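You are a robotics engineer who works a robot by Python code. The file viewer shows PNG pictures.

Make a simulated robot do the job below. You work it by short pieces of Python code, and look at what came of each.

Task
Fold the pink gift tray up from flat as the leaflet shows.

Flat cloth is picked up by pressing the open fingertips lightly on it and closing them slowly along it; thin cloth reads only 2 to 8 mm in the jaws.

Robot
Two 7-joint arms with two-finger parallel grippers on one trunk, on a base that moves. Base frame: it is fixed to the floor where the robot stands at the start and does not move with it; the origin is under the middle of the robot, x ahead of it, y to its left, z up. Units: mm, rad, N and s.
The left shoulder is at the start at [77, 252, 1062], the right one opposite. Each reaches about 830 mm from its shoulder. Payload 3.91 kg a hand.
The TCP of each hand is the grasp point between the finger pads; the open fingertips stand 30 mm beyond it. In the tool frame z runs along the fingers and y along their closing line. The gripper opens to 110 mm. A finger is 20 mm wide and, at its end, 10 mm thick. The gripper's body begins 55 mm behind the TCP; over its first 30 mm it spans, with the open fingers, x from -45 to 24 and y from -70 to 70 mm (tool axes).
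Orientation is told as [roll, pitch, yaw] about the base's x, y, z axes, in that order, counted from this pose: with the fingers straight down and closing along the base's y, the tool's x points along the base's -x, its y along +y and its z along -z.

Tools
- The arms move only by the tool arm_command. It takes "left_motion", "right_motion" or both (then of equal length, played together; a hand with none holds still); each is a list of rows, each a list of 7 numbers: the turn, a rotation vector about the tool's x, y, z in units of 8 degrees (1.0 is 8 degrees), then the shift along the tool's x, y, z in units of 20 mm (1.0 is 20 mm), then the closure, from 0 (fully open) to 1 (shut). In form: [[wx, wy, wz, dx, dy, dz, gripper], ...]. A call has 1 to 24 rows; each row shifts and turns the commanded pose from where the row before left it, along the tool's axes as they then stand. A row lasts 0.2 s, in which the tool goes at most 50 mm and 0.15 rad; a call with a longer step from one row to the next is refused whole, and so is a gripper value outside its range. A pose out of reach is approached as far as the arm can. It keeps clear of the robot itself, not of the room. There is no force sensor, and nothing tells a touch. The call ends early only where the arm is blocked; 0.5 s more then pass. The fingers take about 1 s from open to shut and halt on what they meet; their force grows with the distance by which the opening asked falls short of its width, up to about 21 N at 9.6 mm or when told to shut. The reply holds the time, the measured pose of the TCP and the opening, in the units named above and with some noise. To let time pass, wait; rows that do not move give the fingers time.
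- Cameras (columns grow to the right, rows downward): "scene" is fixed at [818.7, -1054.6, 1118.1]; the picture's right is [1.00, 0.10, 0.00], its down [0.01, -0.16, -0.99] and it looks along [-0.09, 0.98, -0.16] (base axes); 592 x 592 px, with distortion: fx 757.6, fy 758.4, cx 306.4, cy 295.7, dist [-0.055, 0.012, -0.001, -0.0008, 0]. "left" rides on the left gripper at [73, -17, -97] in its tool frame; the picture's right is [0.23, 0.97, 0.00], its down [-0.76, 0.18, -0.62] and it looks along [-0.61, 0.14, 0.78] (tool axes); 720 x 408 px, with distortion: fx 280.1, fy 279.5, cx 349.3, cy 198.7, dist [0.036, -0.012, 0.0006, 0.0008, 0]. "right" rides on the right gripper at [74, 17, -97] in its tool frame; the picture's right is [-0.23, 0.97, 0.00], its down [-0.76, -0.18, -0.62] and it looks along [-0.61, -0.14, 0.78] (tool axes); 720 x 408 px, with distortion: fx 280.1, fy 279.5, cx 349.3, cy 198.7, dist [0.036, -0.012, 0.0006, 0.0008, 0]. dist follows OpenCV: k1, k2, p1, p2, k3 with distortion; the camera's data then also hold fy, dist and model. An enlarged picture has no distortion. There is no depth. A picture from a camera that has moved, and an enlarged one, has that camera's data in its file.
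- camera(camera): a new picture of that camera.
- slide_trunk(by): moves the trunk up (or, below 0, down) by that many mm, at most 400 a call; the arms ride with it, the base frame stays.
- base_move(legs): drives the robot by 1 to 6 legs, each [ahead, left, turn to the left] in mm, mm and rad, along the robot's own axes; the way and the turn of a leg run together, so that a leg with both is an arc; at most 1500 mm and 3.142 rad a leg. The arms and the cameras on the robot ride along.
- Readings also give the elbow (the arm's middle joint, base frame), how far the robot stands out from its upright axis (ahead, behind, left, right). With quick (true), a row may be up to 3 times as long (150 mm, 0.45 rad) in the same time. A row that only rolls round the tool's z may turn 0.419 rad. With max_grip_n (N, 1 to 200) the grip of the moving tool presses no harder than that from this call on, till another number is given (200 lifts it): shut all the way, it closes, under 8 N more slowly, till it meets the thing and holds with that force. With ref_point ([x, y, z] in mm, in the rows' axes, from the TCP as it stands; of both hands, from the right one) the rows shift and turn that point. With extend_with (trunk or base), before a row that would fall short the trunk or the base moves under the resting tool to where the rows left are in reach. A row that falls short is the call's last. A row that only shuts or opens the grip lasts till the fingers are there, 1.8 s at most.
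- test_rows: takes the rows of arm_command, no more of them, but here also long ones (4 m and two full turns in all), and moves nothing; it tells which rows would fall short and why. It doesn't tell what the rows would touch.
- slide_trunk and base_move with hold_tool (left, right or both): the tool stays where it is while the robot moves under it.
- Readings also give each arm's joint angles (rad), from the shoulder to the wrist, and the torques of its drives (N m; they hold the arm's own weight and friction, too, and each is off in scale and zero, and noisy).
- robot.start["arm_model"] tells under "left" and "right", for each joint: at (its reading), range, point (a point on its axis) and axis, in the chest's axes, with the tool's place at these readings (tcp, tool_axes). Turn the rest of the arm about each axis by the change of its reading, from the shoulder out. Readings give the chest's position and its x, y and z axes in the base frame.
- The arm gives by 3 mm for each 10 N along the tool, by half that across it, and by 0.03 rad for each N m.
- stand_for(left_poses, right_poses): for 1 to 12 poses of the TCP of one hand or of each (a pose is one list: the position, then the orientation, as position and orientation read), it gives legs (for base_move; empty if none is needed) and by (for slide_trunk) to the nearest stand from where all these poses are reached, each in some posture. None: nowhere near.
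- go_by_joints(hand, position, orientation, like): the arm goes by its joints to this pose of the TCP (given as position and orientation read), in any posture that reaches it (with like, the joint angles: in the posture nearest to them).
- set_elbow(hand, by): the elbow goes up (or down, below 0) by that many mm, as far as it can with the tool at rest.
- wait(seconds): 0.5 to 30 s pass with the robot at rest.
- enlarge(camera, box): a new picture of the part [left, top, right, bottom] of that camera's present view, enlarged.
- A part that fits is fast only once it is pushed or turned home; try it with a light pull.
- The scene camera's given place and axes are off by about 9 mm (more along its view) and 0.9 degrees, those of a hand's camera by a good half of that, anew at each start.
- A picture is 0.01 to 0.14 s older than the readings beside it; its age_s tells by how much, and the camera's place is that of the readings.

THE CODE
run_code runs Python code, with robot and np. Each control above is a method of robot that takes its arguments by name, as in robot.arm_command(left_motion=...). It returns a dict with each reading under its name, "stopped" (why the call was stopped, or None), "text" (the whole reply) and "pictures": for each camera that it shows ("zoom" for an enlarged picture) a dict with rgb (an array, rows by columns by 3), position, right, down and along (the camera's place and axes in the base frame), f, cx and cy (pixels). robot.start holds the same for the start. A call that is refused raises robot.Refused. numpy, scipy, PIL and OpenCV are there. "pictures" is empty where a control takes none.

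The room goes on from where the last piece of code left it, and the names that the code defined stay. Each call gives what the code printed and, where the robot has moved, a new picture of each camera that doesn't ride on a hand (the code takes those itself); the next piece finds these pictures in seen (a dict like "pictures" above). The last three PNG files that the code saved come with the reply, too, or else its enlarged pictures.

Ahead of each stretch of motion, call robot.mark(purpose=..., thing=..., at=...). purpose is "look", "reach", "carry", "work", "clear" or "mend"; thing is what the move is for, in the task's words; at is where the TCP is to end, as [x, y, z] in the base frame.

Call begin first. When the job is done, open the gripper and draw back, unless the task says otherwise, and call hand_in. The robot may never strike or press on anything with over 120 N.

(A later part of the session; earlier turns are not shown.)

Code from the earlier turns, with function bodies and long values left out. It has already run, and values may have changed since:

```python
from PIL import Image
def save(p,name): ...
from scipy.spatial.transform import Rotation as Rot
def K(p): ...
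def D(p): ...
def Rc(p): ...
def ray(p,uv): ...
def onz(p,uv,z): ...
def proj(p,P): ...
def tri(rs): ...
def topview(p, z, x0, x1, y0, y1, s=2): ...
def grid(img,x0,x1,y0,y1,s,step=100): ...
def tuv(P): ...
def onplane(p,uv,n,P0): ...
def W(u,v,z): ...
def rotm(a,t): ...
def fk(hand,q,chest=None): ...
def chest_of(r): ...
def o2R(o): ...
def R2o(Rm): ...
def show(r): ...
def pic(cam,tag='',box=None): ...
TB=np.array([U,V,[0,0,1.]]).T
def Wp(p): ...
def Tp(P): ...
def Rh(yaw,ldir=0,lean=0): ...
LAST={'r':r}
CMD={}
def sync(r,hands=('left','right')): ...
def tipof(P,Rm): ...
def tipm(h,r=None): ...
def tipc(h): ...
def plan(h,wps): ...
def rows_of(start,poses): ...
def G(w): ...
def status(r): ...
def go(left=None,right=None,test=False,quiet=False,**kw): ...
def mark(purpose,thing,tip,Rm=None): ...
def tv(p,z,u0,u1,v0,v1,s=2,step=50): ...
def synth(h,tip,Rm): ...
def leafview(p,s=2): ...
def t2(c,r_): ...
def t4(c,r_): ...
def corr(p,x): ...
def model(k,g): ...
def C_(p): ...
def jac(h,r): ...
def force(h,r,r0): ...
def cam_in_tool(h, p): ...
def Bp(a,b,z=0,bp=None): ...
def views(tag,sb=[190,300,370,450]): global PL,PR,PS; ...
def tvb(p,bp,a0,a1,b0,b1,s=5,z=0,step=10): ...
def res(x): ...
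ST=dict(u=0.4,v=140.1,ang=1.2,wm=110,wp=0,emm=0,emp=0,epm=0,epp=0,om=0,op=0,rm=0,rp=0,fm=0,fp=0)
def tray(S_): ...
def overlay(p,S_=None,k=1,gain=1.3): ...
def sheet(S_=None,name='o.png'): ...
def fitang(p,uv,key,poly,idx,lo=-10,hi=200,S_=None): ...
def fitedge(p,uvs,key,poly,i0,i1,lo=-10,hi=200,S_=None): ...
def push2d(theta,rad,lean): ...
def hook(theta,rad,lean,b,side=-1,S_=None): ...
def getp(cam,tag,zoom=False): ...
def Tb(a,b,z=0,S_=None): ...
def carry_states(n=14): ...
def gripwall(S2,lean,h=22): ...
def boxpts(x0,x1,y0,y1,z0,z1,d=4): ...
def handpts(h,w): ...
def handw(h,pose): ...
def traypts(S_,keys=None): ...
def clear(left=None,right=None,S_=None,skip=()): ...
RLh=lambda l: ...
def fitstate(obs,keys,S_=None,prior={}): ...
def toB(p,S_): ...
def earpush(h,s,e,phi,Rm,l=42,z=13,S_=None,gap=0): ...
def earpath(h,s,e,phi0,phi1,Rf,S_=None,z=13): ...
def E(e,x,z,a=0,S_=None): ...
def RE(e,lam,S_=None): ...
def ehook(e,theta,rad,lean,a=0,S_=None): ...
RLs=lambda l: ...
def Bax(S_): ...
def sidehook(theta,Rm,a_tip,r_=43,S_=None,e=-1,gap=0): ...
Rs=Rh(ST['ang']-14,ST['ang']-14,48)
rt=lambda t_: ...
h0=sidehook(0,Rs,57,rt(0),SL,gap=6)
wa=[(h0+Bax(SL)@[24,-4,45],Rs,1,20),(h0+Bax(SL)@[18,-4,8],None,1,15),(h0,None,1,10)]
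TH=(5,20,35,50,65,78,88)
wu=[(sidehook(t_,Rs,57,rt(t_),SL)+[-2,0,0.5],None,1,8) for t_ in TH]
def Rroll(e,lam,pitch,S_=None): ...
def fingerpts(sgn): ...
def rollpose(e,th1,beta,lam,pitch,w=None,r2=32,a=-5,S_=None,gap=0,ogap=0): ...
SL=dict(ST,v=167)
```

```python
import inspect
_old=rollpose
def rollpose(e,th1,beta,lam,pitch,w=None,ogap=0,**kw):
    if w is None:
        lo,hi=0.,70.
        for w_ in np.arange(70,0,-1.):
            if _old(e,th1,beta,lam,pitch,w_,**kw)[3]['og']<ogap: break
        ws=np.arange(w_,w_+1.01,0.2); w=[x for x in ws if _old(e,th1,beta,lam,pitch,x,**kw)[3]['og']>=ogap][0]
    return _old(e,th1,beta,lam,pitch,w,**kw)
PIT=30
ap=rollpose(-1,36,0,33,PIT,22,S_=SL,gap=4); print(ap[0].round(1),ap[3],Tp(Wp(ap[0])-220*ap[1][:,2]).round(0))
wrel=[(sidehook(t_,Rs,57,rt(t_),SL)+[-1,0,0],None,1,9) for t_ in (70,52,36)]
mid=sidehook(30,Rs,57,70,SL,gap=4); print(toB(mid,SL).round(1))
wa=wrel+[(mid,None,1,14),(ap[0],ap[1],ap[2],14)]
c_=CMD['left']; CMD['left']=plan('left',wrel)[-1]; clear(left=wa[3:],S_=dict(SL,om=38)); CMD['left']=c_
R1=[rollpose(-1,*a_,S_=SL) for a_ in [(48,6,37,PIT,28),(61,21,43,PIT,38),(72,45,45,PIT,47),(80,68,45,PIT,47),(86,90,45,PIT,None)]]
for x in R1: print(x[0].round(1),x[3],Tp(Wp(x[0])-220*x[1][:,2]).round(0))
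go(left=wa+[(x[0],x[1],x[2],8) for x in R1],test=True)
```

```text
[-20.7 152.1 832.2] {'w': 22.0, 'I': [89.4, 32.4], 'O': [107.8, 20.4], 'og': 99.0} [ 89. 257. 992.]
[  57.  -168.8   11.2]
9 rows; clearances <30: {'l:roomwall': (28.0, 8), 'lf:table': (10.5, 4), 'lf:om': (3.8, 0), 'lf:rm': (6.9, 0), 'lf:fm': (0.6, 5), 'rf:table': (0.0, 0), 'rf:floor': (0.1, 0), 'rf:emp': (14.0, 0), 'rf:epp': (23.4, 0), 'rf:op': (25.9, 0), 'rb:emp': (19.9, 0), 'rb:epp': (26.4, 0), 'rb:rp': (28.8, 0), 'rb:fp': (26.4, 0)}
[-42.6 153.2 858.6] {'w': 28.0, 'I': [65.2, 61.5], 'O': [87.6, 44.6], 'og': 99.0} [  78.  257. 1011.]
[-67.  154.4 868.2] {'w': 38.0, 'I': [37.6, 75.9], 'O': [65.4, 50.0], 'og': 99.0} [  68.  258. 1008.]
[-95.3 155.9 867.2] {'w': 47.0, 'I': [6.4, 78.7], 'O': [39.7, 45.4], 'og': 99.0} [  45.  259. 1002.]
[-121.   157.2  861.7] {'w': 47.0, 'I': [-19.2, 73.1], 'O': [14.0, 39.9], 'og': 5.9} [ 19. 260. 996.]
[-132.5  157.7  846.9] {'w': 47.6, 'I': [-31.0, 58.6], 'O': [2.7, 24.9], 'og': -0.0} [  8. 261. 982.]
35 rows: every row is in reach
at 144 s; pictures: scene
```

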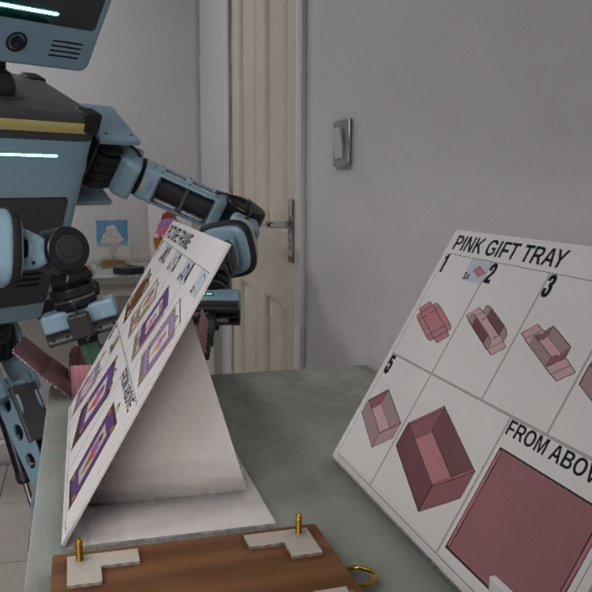

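```python
ap=rollpose(-1,36,0,30,PIT,20,S_=SL,gap=4)
ap0=rollpose(-1,36,0,22,36,6,S_=SL,gap=6,a=42)
wa=wrel+[(mid,None,1,14),(ap0[0],ap0[1],1,14),(ap[0],ap[1],ap[2],14)]
c_=CMD['left']; CMD['left']=plan('left',wrel)[-1]; clear(left=wa[3:],S_=dict(SL,om=38)); CMD['left']=c_
print(ap[3],Tp(Wp(ap[0])-220*ap[1][:,2]).round(0),ap0[3])
mark('reach','back inner flap of the pink gift tray',ap[0],ap[1])
r=go(left=wa); views('roll0',[170,260,370,460]); sheet(dict(SL,om=38))
```

```text
11 rows; clearances <30: {'lf:table': (16.6, 0), 'lf:om': (3.8, 0), 'lf:rm': (6.9, 0), 'lf:fm': (5.6, 5), 'rf:table': (0.0, 0), 'rf:floor': (0.1, 0), 'rf:emp': (14.0, 0), 'rf:epp': (23.4, 0), 'rf:op': (25.9, 0), 'rb:emp': (19.9, 0), 'rb:epp': (26.4, 0), 'rb:rp': (28.8, 0), 'rb:fp': (26.4, 0)}
{'w': 20.0, 'I': [90.3, 31.8], 'O': [107.6, 21.8], 'og': 99.0} [ 80. 257. 998.] {'w': 6.0, 'I': [94.4, 27.9], 'O': [99.9, 25.7], 'og': 99.0}
left tip [-18.9 150.1 833.2] m-c [ 1.7 -1.9  0.5] rot [-0.4  0.1  0. ] w 20.5 elbow [  38.  555. 1051.] q [ 1.55  0.66 -1.34  1.24 -1.25  0.98 -0.21]
right tip [-268.4  155.7  802.7] m-c [ 2.2 -0.5  3.8] rot [-0.1 -0.   0. ] w 0.0 elbow [-614.   56. 1052.] q [ 1.6   0.51 -1.58  1.88 -2.08  1.25 -1.06]
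at 148 s; pictures: scene, v.png, o.png
```

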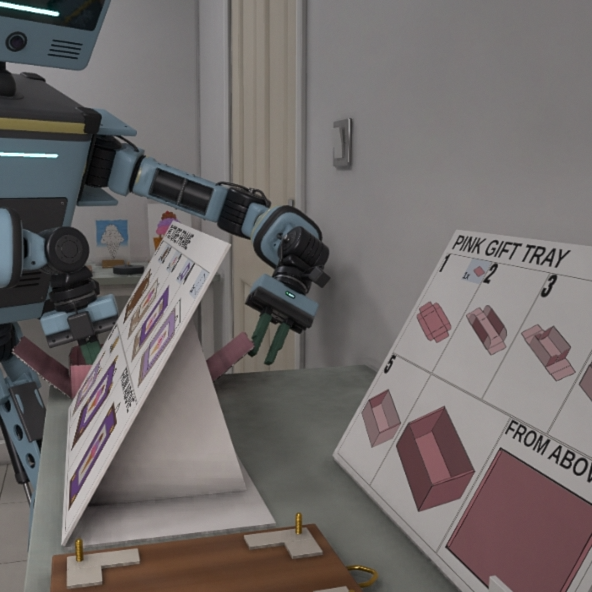

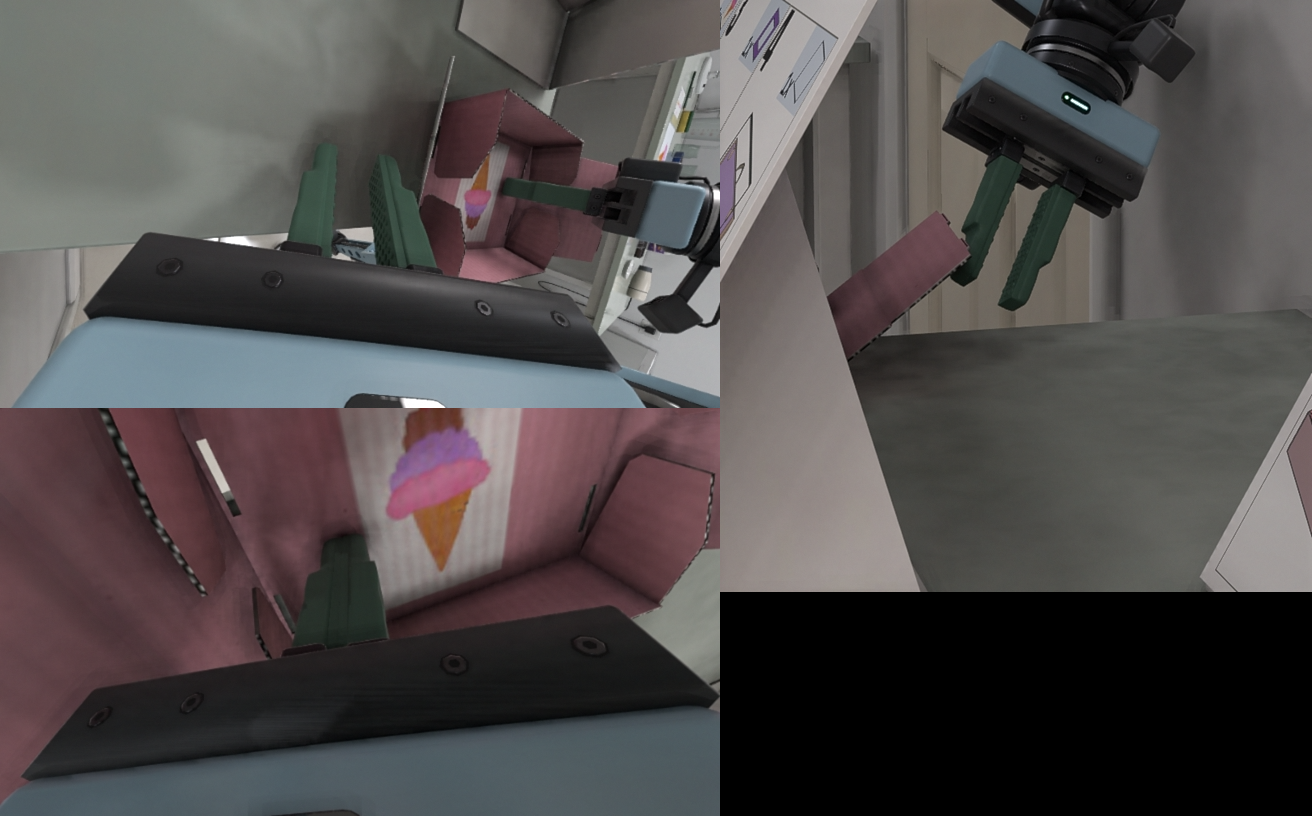

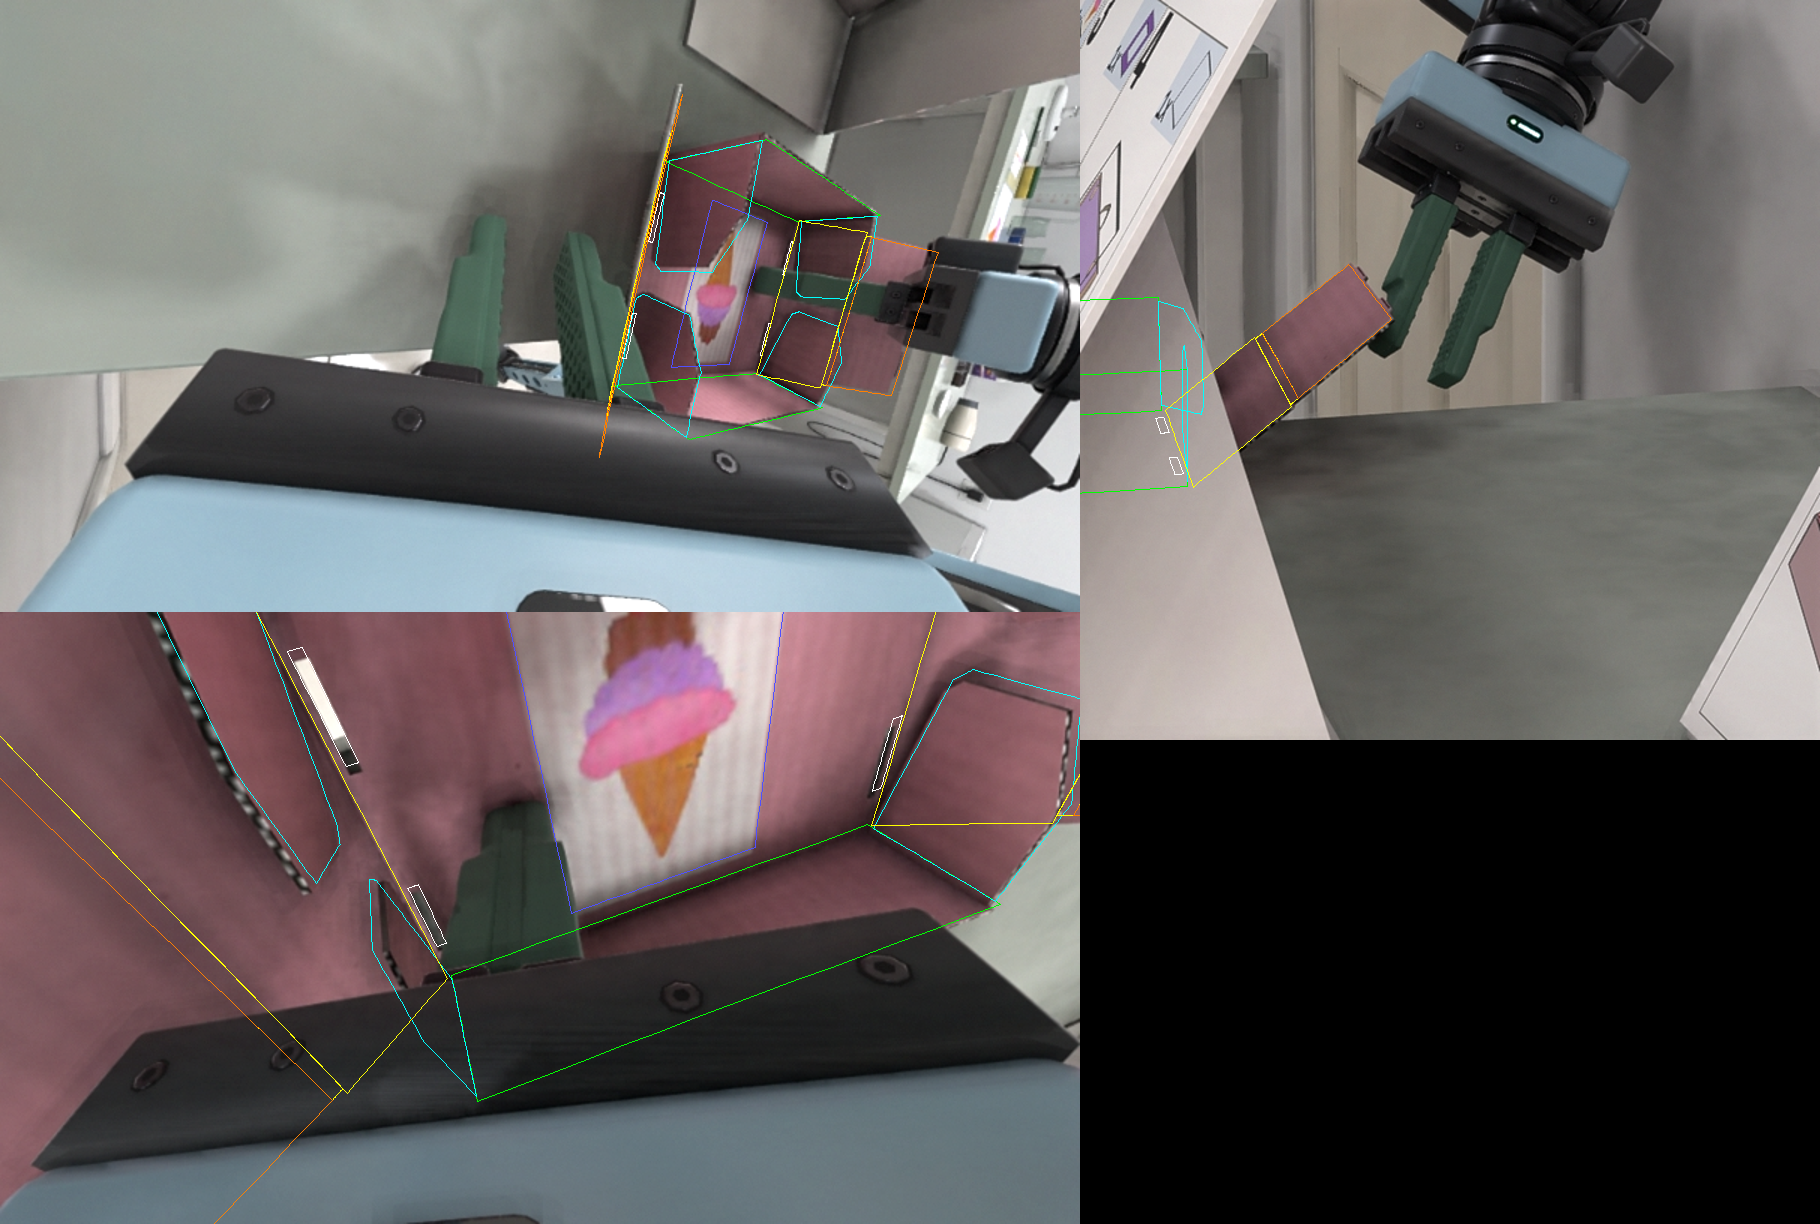

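```python
BI=np.array([-2,1,0.])
R1=[rollpose(-1,*a_,S_=SL) for a_ in [(48,6,35,PIT,27),(61,21,42,PIT,38),(72,45,45,PIT,47),(80,68,45,PIT,47),(86,90,45,PIT,None)]]
wl=[(x[0]+BI,x[1],x[2],s,1) for x,s in zip(R1,(20,11,10,8,6))]
mark('work','back inner flap of the pink gift tray',wl[-1][0],wl[-1][1])
r=go(left=wl[:4]); views('roll1',[150,260,350,460]); sheet(dict(SL,om=80,rm=34,fm=34))
```

```text
left tip [-119.8  158.1  861.6] m-c [ 3.2 -0.  -0. ] rot [-0.1  0.3 -0. ] w 46.4 elbow [  36.  566. 1041.] q [ 1.48  0.67 -1.31  1.47 -1.16  0.91 -0.01]
right tip [-268.4  155.7  802.7] m-c [ 2.2 -0.5  3.8] rot [-0.1 -0.   0. ] w 0.0 elbow [-614.   56. 1052.] q [ 1.6   0.51 -1.58  1.88 -2.08  1.25 -1.06]
at 151 s; pictures: scene, v.png, o.png
```

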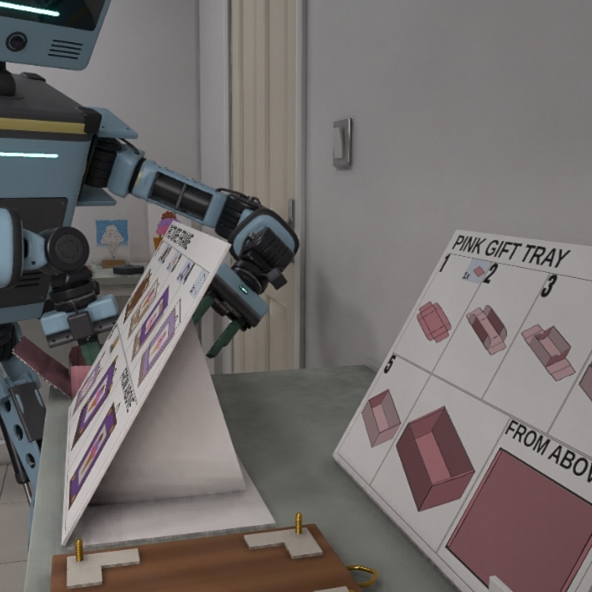

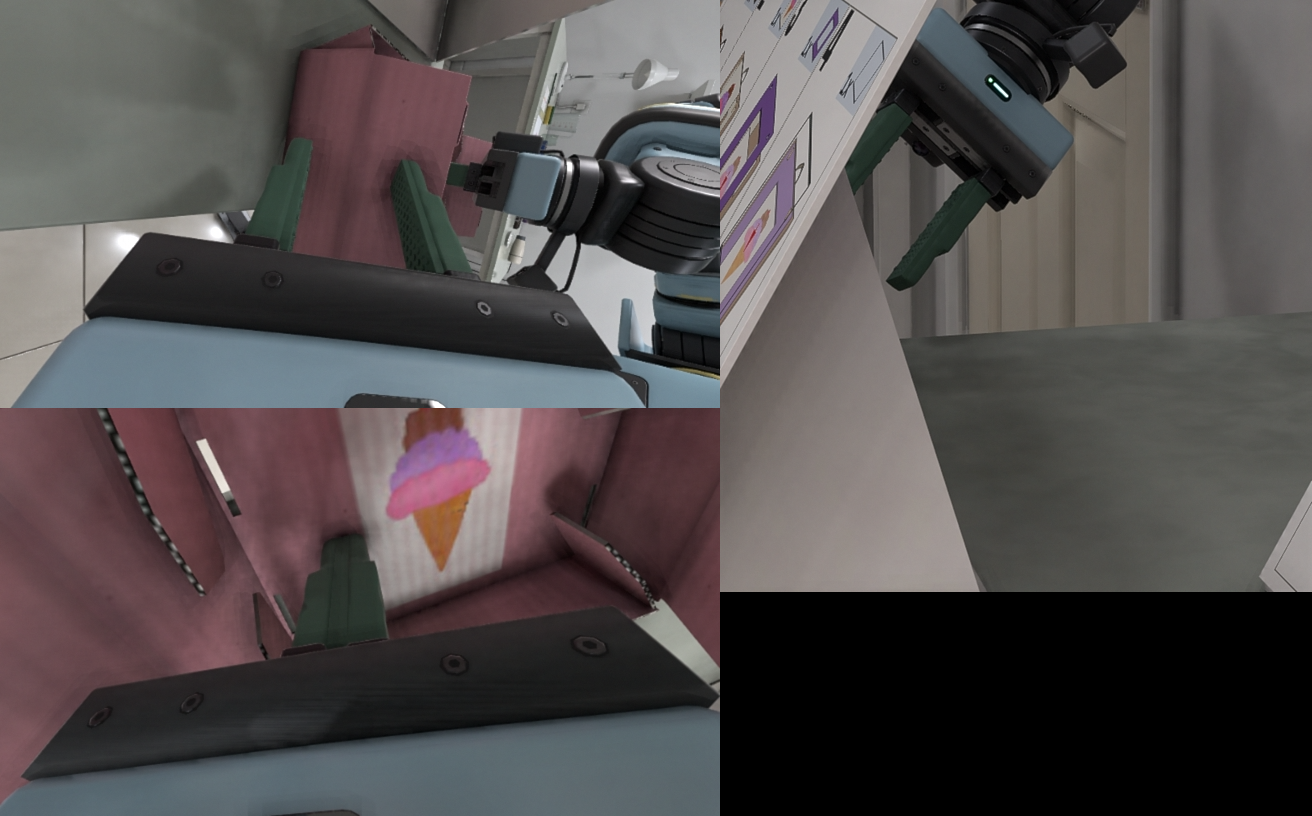

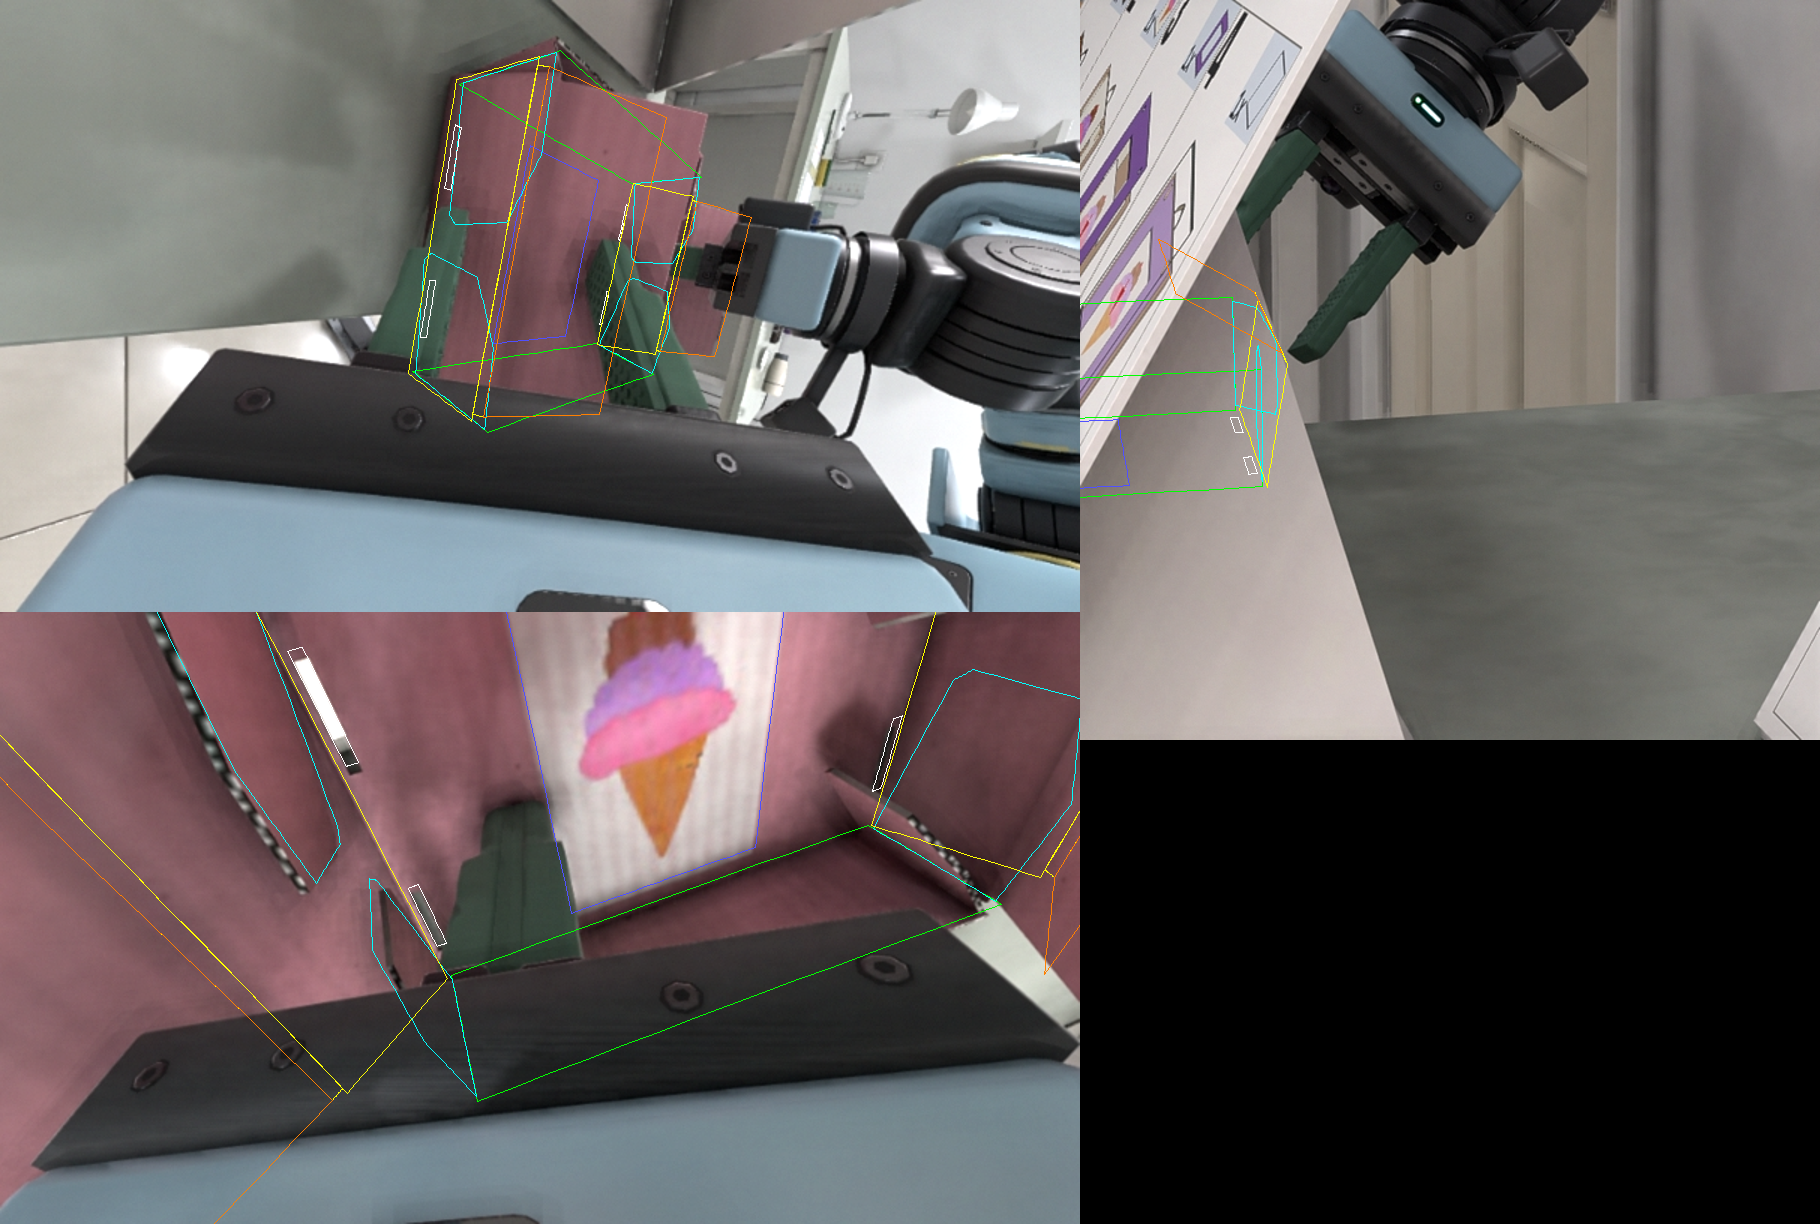

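```python
zA=pic('left','roll1',[270,10,500,200]); save(zA,'a.png')
zB=pic('right','roll1',[480,0,720,290]); save(zB,'b.png')
S2=fitstate([(PL,(301,52),('om',0)),(PL,(372,50),('om',3)),(PL,(472,75),('fm',3)),(PL,(372,26),('wm',3)),(PR,(553,513-408),('emm',2)),(PR,(661,599-408),('om',3))],['v','om','rm','wm','emm'],dict(SL,om=97,rm=20,fm=0,emm=135))
print(toB(tipm('left'),SL))
```

```text
{'v': 166.0, 'om': 98.4, 'rm': 24.8, 'wm': 78.4, 'emm': 132.1} res [ 3.  -0.9  5.  -0.8  1.4  1.5  1.8  0.1  0.   0.   1.6 -1.4]
[ -3.98293765 -97.04504425  59.03055709]
at 151 s; pictures: a.png, b.png
```

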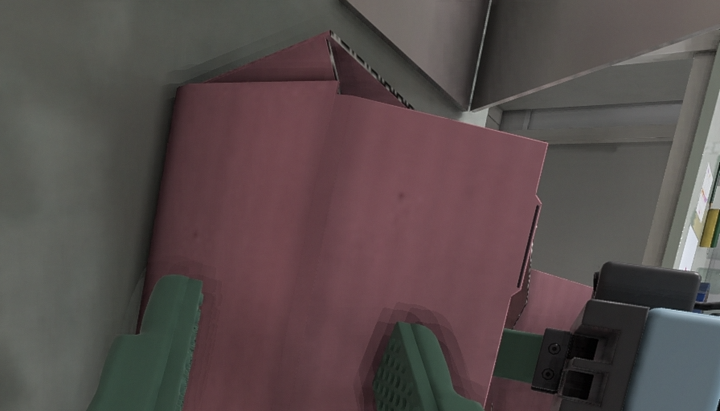

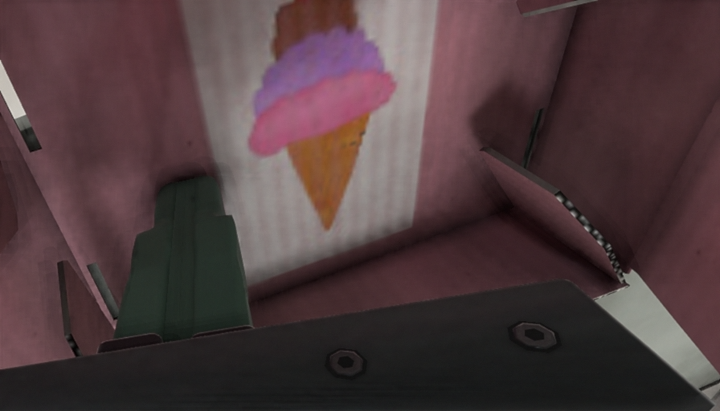

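```python
def Ipose(e,I,lam,pitch,w,a=-5,S_=None):
    S_=S_ or ST; l=np.radians(lam); c=np.array([-np.cos(l),np.sin(l)]); d=np.array([-np.sin(l),-np.cos(l)])
    tip=np.array(I,float)-10*np.sin(np.radians(pitch))*d-w/2*c
    return E(e,tip[0],tip[1],a,S_),Rroll(e,lam,pitch,S_),G(w)
def Inow(h,e,S_,r=None):
    r=r or LAST['r']; Rm=o2R(r[h+'_orientation']); P=np.array(r[h+'_position']); w=r[h+'_grip_width']; out=[]
    for s in (-1,1):
        q=toB(Tp(P+Rm@[-10,s*w/2,30]),S_); out.append(np.array([e*q[1]-95,q[2]+1]).round(1).tolist())
    return sorted(out)
print(Inow('left',-1,SL))
wl=[]
for I in ((-26.5,68.5),(-28.5,62.5)):
    p_=Ipose(-1,I,45,PIT,47,S_=SL); wl.append((p_[0]+BI,p_[1],p_[2],3))
r=go(left=wl); print(Inow('left',-1,SL)); views('roll2',[150,260,350,460])
```

```text
[[-17.9, 72.9], [14.8, 40.0]]
left tip [-129.3  158.5  849.2] m-c [ 2.9 -0.1 -1.8] rot [-0.4  0.2  0. ] w 46.8 elbow [  33.  567. 1032.] q [ 1.46  0.66 -1.31  1.48 -1.17  0.88 -0.01]
right tip [-268.3  155.7  802.8] m-c [ 2.3 -0.5  3.9] rot [-0.3 -0.  -0. ] w 0.0 elbow [-614.   56. 1052.] q [ 1.6   0.51 -1.58  1.88 -2.08  1.25 -1.06]
[[-27.5, 60.7], [5.4, 27.4]]
at 156 s; pictures: scene, v.png
```

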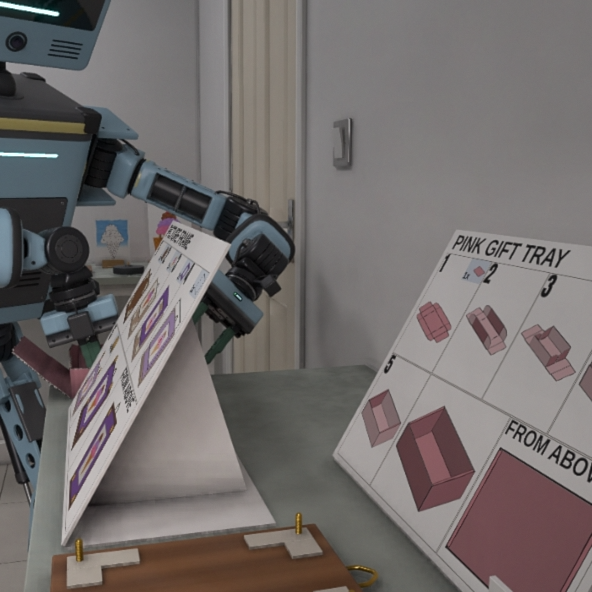

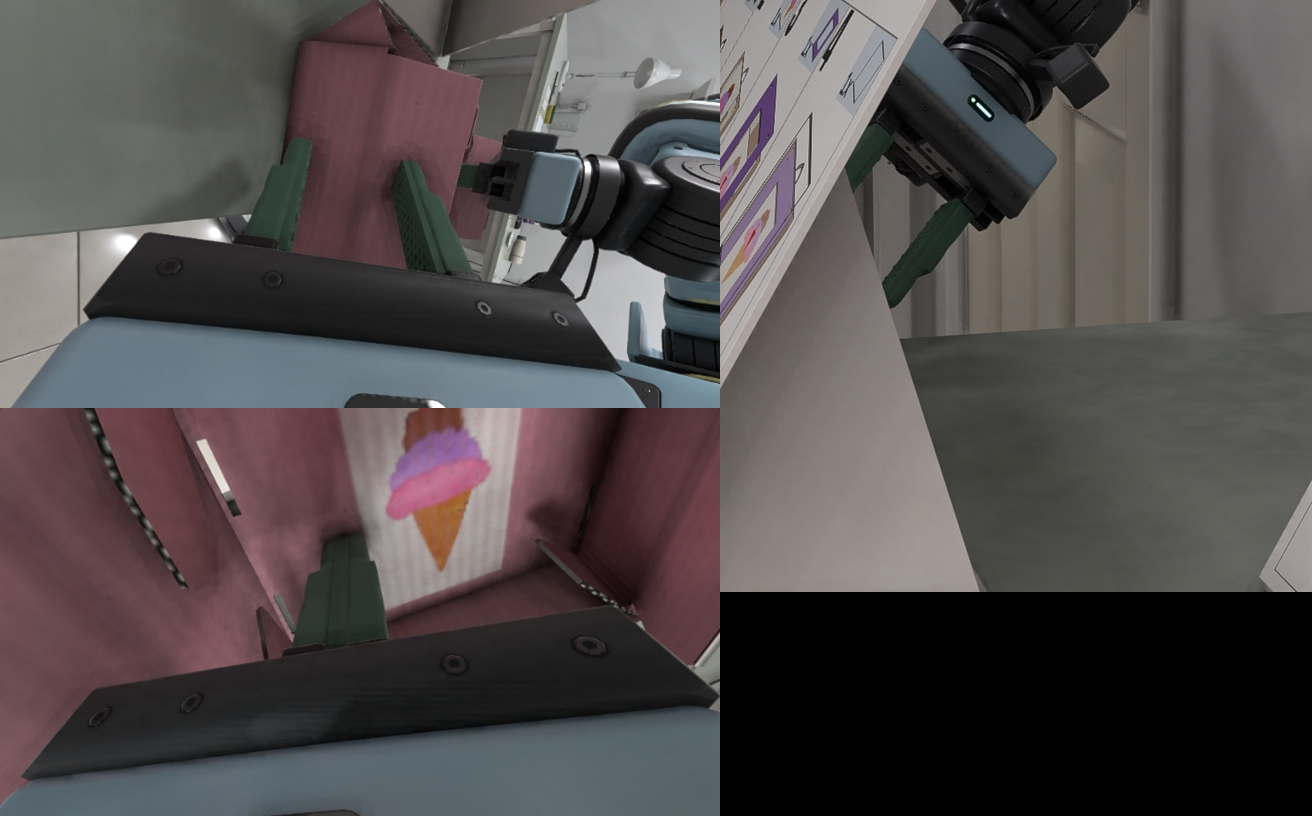

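```python
import inspect
print(ST); print(SL); print(CMD)
print(tipc('left'),tipm('left'),tipc('right'),tipm('right'))
```

```text
{'u': -216.5, 'v': 164.5, 'ang': 87.1, 'wm': 81.4, 'wp': 81, 'emm': 87, 'emp': 85, 'epm': 77, 'epp': 83, 'om': 0, 'op': 43, 'rm': 0, 'rp': 0, 'fm': 0, 'fp': 0, 'dz': 0}
{'u': -216.5, 'v': 167, 'ang': 87.1, 'wm': 81.4, 'wp': 81, 'emm': 87, 'emp': 85, 'epm': 77, 'epp': 83, 'om': 0, 'op': 43, 'rm': 0, 'rp': 0, 'fm': 0, 'fp': 0, 'dz': 0}
{'left': [array([536.48012286, 121.2056095 , 869.38969762]), array([[ 0.6113136 , -0.67017347, -0.4209076 ],
       [-0.70802237, -0.22553829, -0.66920609],
       [ 0.35355339,  0.70710678, -0.61237244]]), 0.5727272727272728], 'right': [array([388.64547602,  45.68913915, 827.87777479]), array([[-3.17592202e-01,  9.15917330e-01,  2.45419309e-01],
       [ 9.48227395e-01,  3.06770511e-01,  8.21989106e-02],
       [-6.85955119e-18,  2.58819045e-01, -9.65925826e-01]]), 1.0]}
[-132.21139239  158.62239629  851.01852455] [-129.29615124  158.51364683  849.21575881] [-270.57563058  156.1894487   798.9       ] [-268.30793978  155.65710823  802.76301189]
at 156 s; pictures: none, as the robot has not moved
```

```python
views('s0',[150,280,370,450])
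print(Inow('left',-1,SL))
```

```text
[[-27.5, 60.7], [5.4, 27.4]]
at 159 s; pictures: v.png
```

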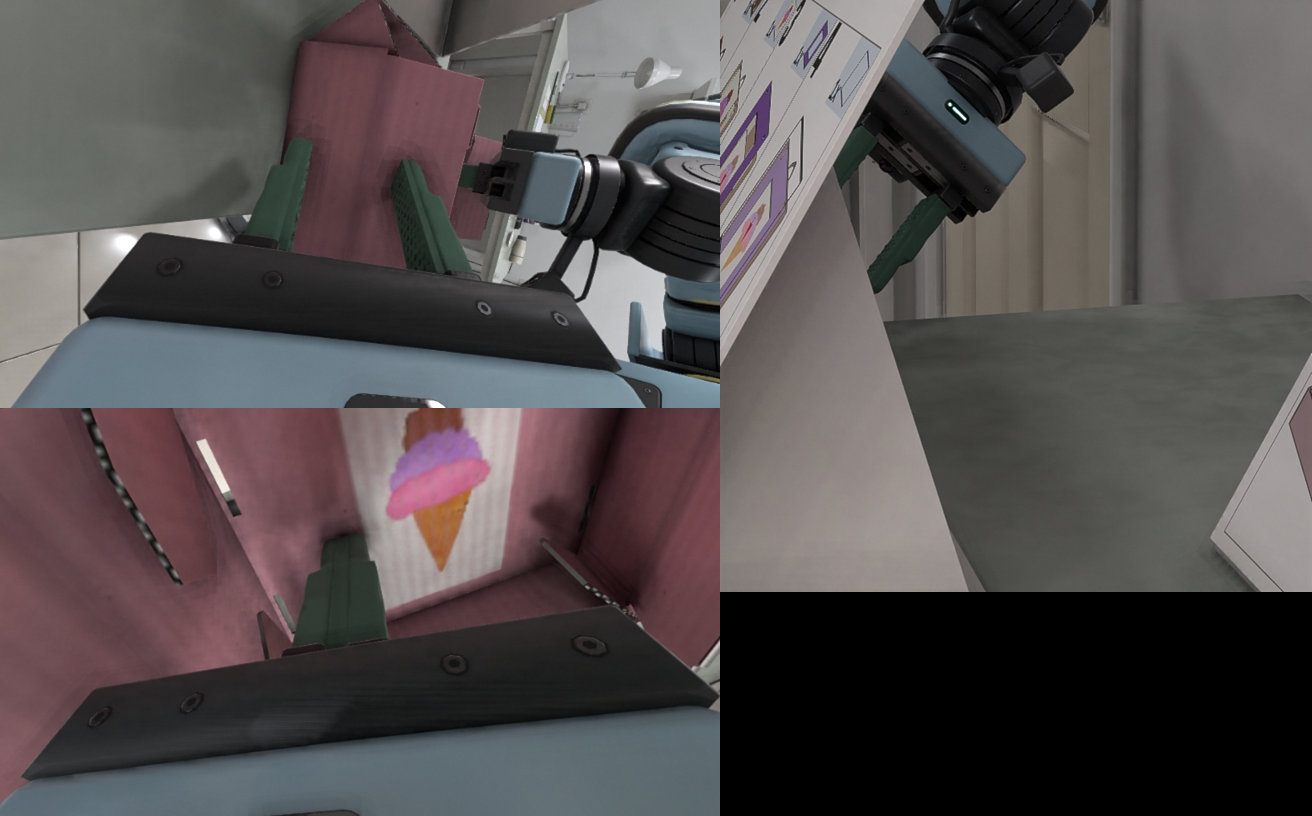

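```python
def bi(p): return (np.array(p[0])+BI,)+tuple(p[1:])
print(BI)
W=[bi(Ipose(-1,(-19,73),45,PIT,47,S_=SL))+(12,),bi(Ipose(-1,(6,81),45,PIT,47,S_=SL))+(16,),bi(Ipose(-1,(45,86),40,PIT,40,S_=SL))+(18,),bi(Ipose(-1,(78,88),33,PIT,32,S_=SL))+(18,)]
clear(left=W); go(left=W,test=True)
t,Rm=W[-1][0],W[-1][1]; print(t,Tp(Wp(t)-280*Rm[:,2]))
```

```text
[-2.  1.  0.]
9 rows; clearances <30: {'lf:table': (28.7, 0), 'rf:table': (0.0, 0)}
9 rows: every row is in reach
[-29.85326368 153.43715717 885.07912828] [ 109.12856332  286.57616144 1088.44593311]
at 162 s; pictures: scene
```

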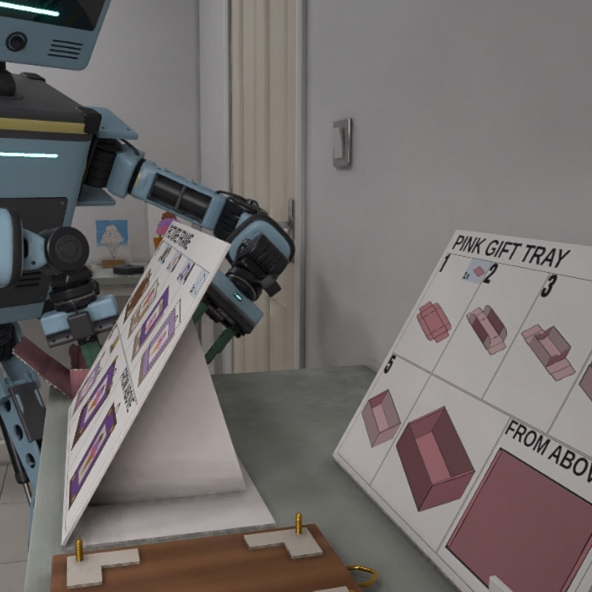

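```python
am=robot.start['arm_model']['left']
print([ (np.round(np.array(j['point'])-np.array(am['tcp']))@np.array(am['tool_axes']).T).round() for j in am['joints']] if 'joints' in am else am.keys())
W=[bi(Ipose(-1,(-19,73),45,PIT,47,S_=SL))+(12,),bi(Ipose(-1,(6,81),43,PIT,45,S_=SL))+(16,),bi(Ipose(-1,(45,88),34,PIT,37,S_=SL))+(18,),bi(Ipose(-1,(74,92),25,PIT,30,S_=SL))+(18,)]
clear(left=W)
mark('mend','back end wall of the pink gift tray, pushed past upright',W[-1][0],W[-1][1])
go(left=W)
views('s1',[150,280,370,450])
```

```text
dict_keys(['at', 'range', 'point', 'axis', 'slides', 'tcp', 'tool_axes'])
9 rows; clearances <30: {'lf:table': (28.7, 0), 'rf:table': (0.0, 0)}
left tip [-31.2 153.3 889.1] m-c [ 3.1 -0.4 -2.6] rot [0.  0.  0.2] w 30.2 elbow [  53.  567. 1088.] q [ 1.68  0.73 -1.4   1.46 -1.37  0.98  0.01]
right tip [-268.3  155.8  802.8] m-c [ 2.3 -0.4  3.9] rot [-0.3 -0.  -0. ] w 0.0 elbow [-610.   52. 1052.] q [ 1.6   0.51 -1.58  1.88 -2.08  1.25 -1.05]
at 165 s; pictures: scene, v.png
```

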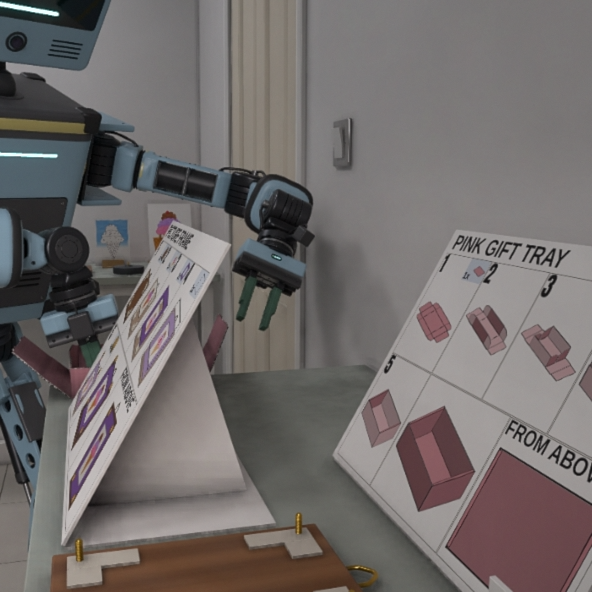

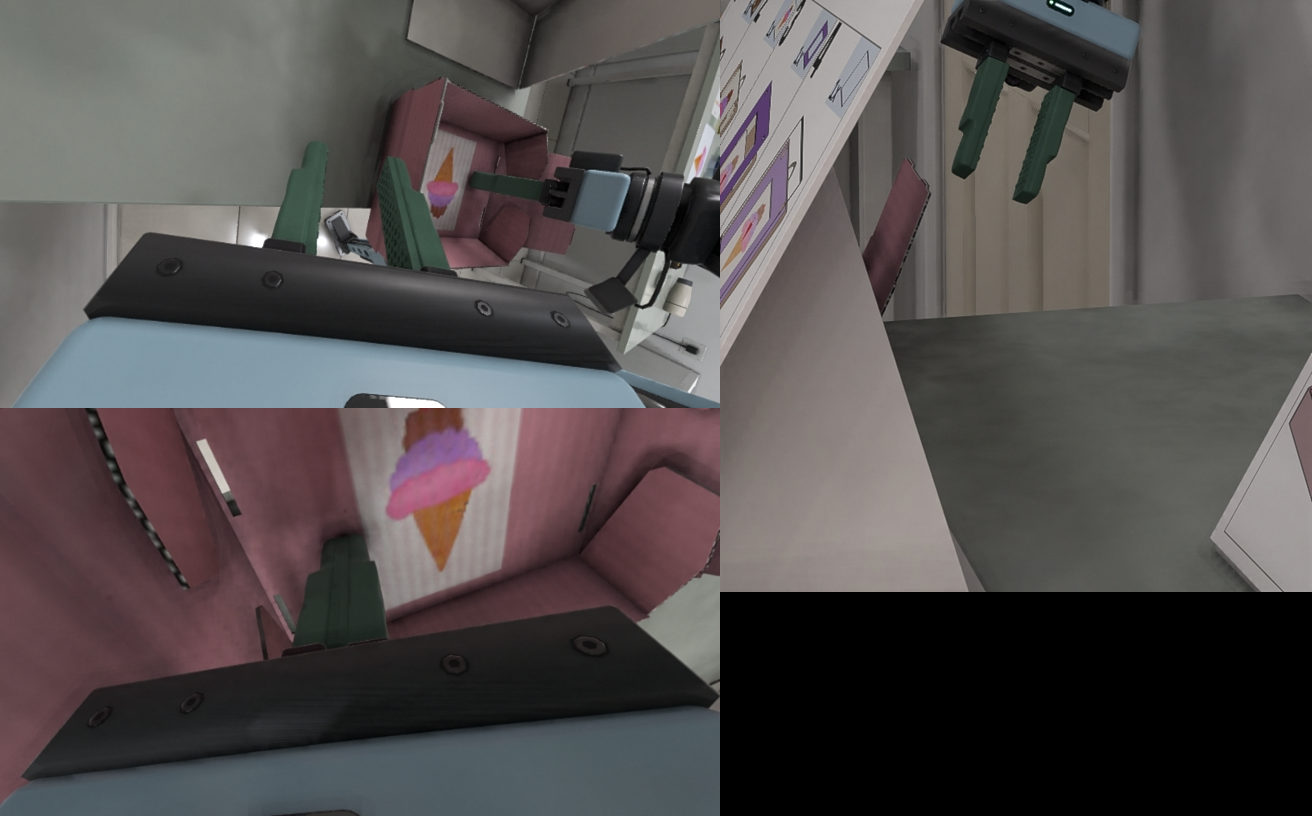

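```python
S=dict(SL,om=55,rm=8,fm=8,emm=92,epm=85)
sheet(S)
z=pic('left','s1z',[350,60,590,300]); overlay(z,S,1.6).save('z1.png'); save(z,'z2.png') if False else Image.fromarray(z['rgb'].astype(np.uint8)).resize((z['rgb'].shape[1]*2,z['rgb'].shape[0]*2)).save('z2.png')
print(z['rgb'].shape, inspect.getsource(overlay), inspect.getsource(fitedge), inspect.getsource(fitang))
```

```text
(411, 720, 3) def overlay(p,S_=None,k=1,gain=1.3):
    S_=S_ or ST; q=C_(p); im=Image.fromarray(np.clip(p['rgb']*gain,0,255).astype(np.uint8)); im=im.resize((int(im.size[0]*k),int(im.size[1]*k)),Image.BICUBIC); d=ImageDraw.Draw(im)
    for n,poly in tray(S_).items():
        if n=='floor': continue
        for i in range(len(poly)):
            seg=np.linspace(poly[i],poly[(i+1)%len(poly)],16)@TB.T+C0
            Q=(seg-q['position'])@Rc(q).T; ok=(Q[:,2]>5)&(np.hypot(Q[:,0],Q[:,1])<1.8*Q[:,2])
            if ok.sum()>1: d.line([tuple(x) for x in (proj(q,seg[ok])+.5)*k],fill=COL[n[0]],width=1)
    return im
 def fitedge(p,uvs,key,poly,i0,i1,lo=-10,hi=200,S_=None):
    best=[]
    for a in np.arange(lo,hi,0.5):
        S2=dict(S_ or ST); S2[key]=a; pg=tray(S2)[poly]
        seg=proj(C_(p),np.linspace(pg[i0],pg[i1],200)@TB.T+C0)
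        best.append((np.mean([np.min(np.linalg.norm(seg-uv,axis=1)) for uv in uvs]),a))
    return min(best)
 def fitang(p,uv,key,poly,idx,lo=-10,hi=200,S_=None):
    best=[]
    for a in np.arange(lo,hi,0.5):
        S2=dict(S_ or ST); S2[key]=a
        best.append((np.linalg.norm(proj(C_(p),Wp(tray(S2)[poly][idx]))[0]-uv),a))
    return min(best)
at 165 s; pictures: o.png, z1.png, z2.png
```

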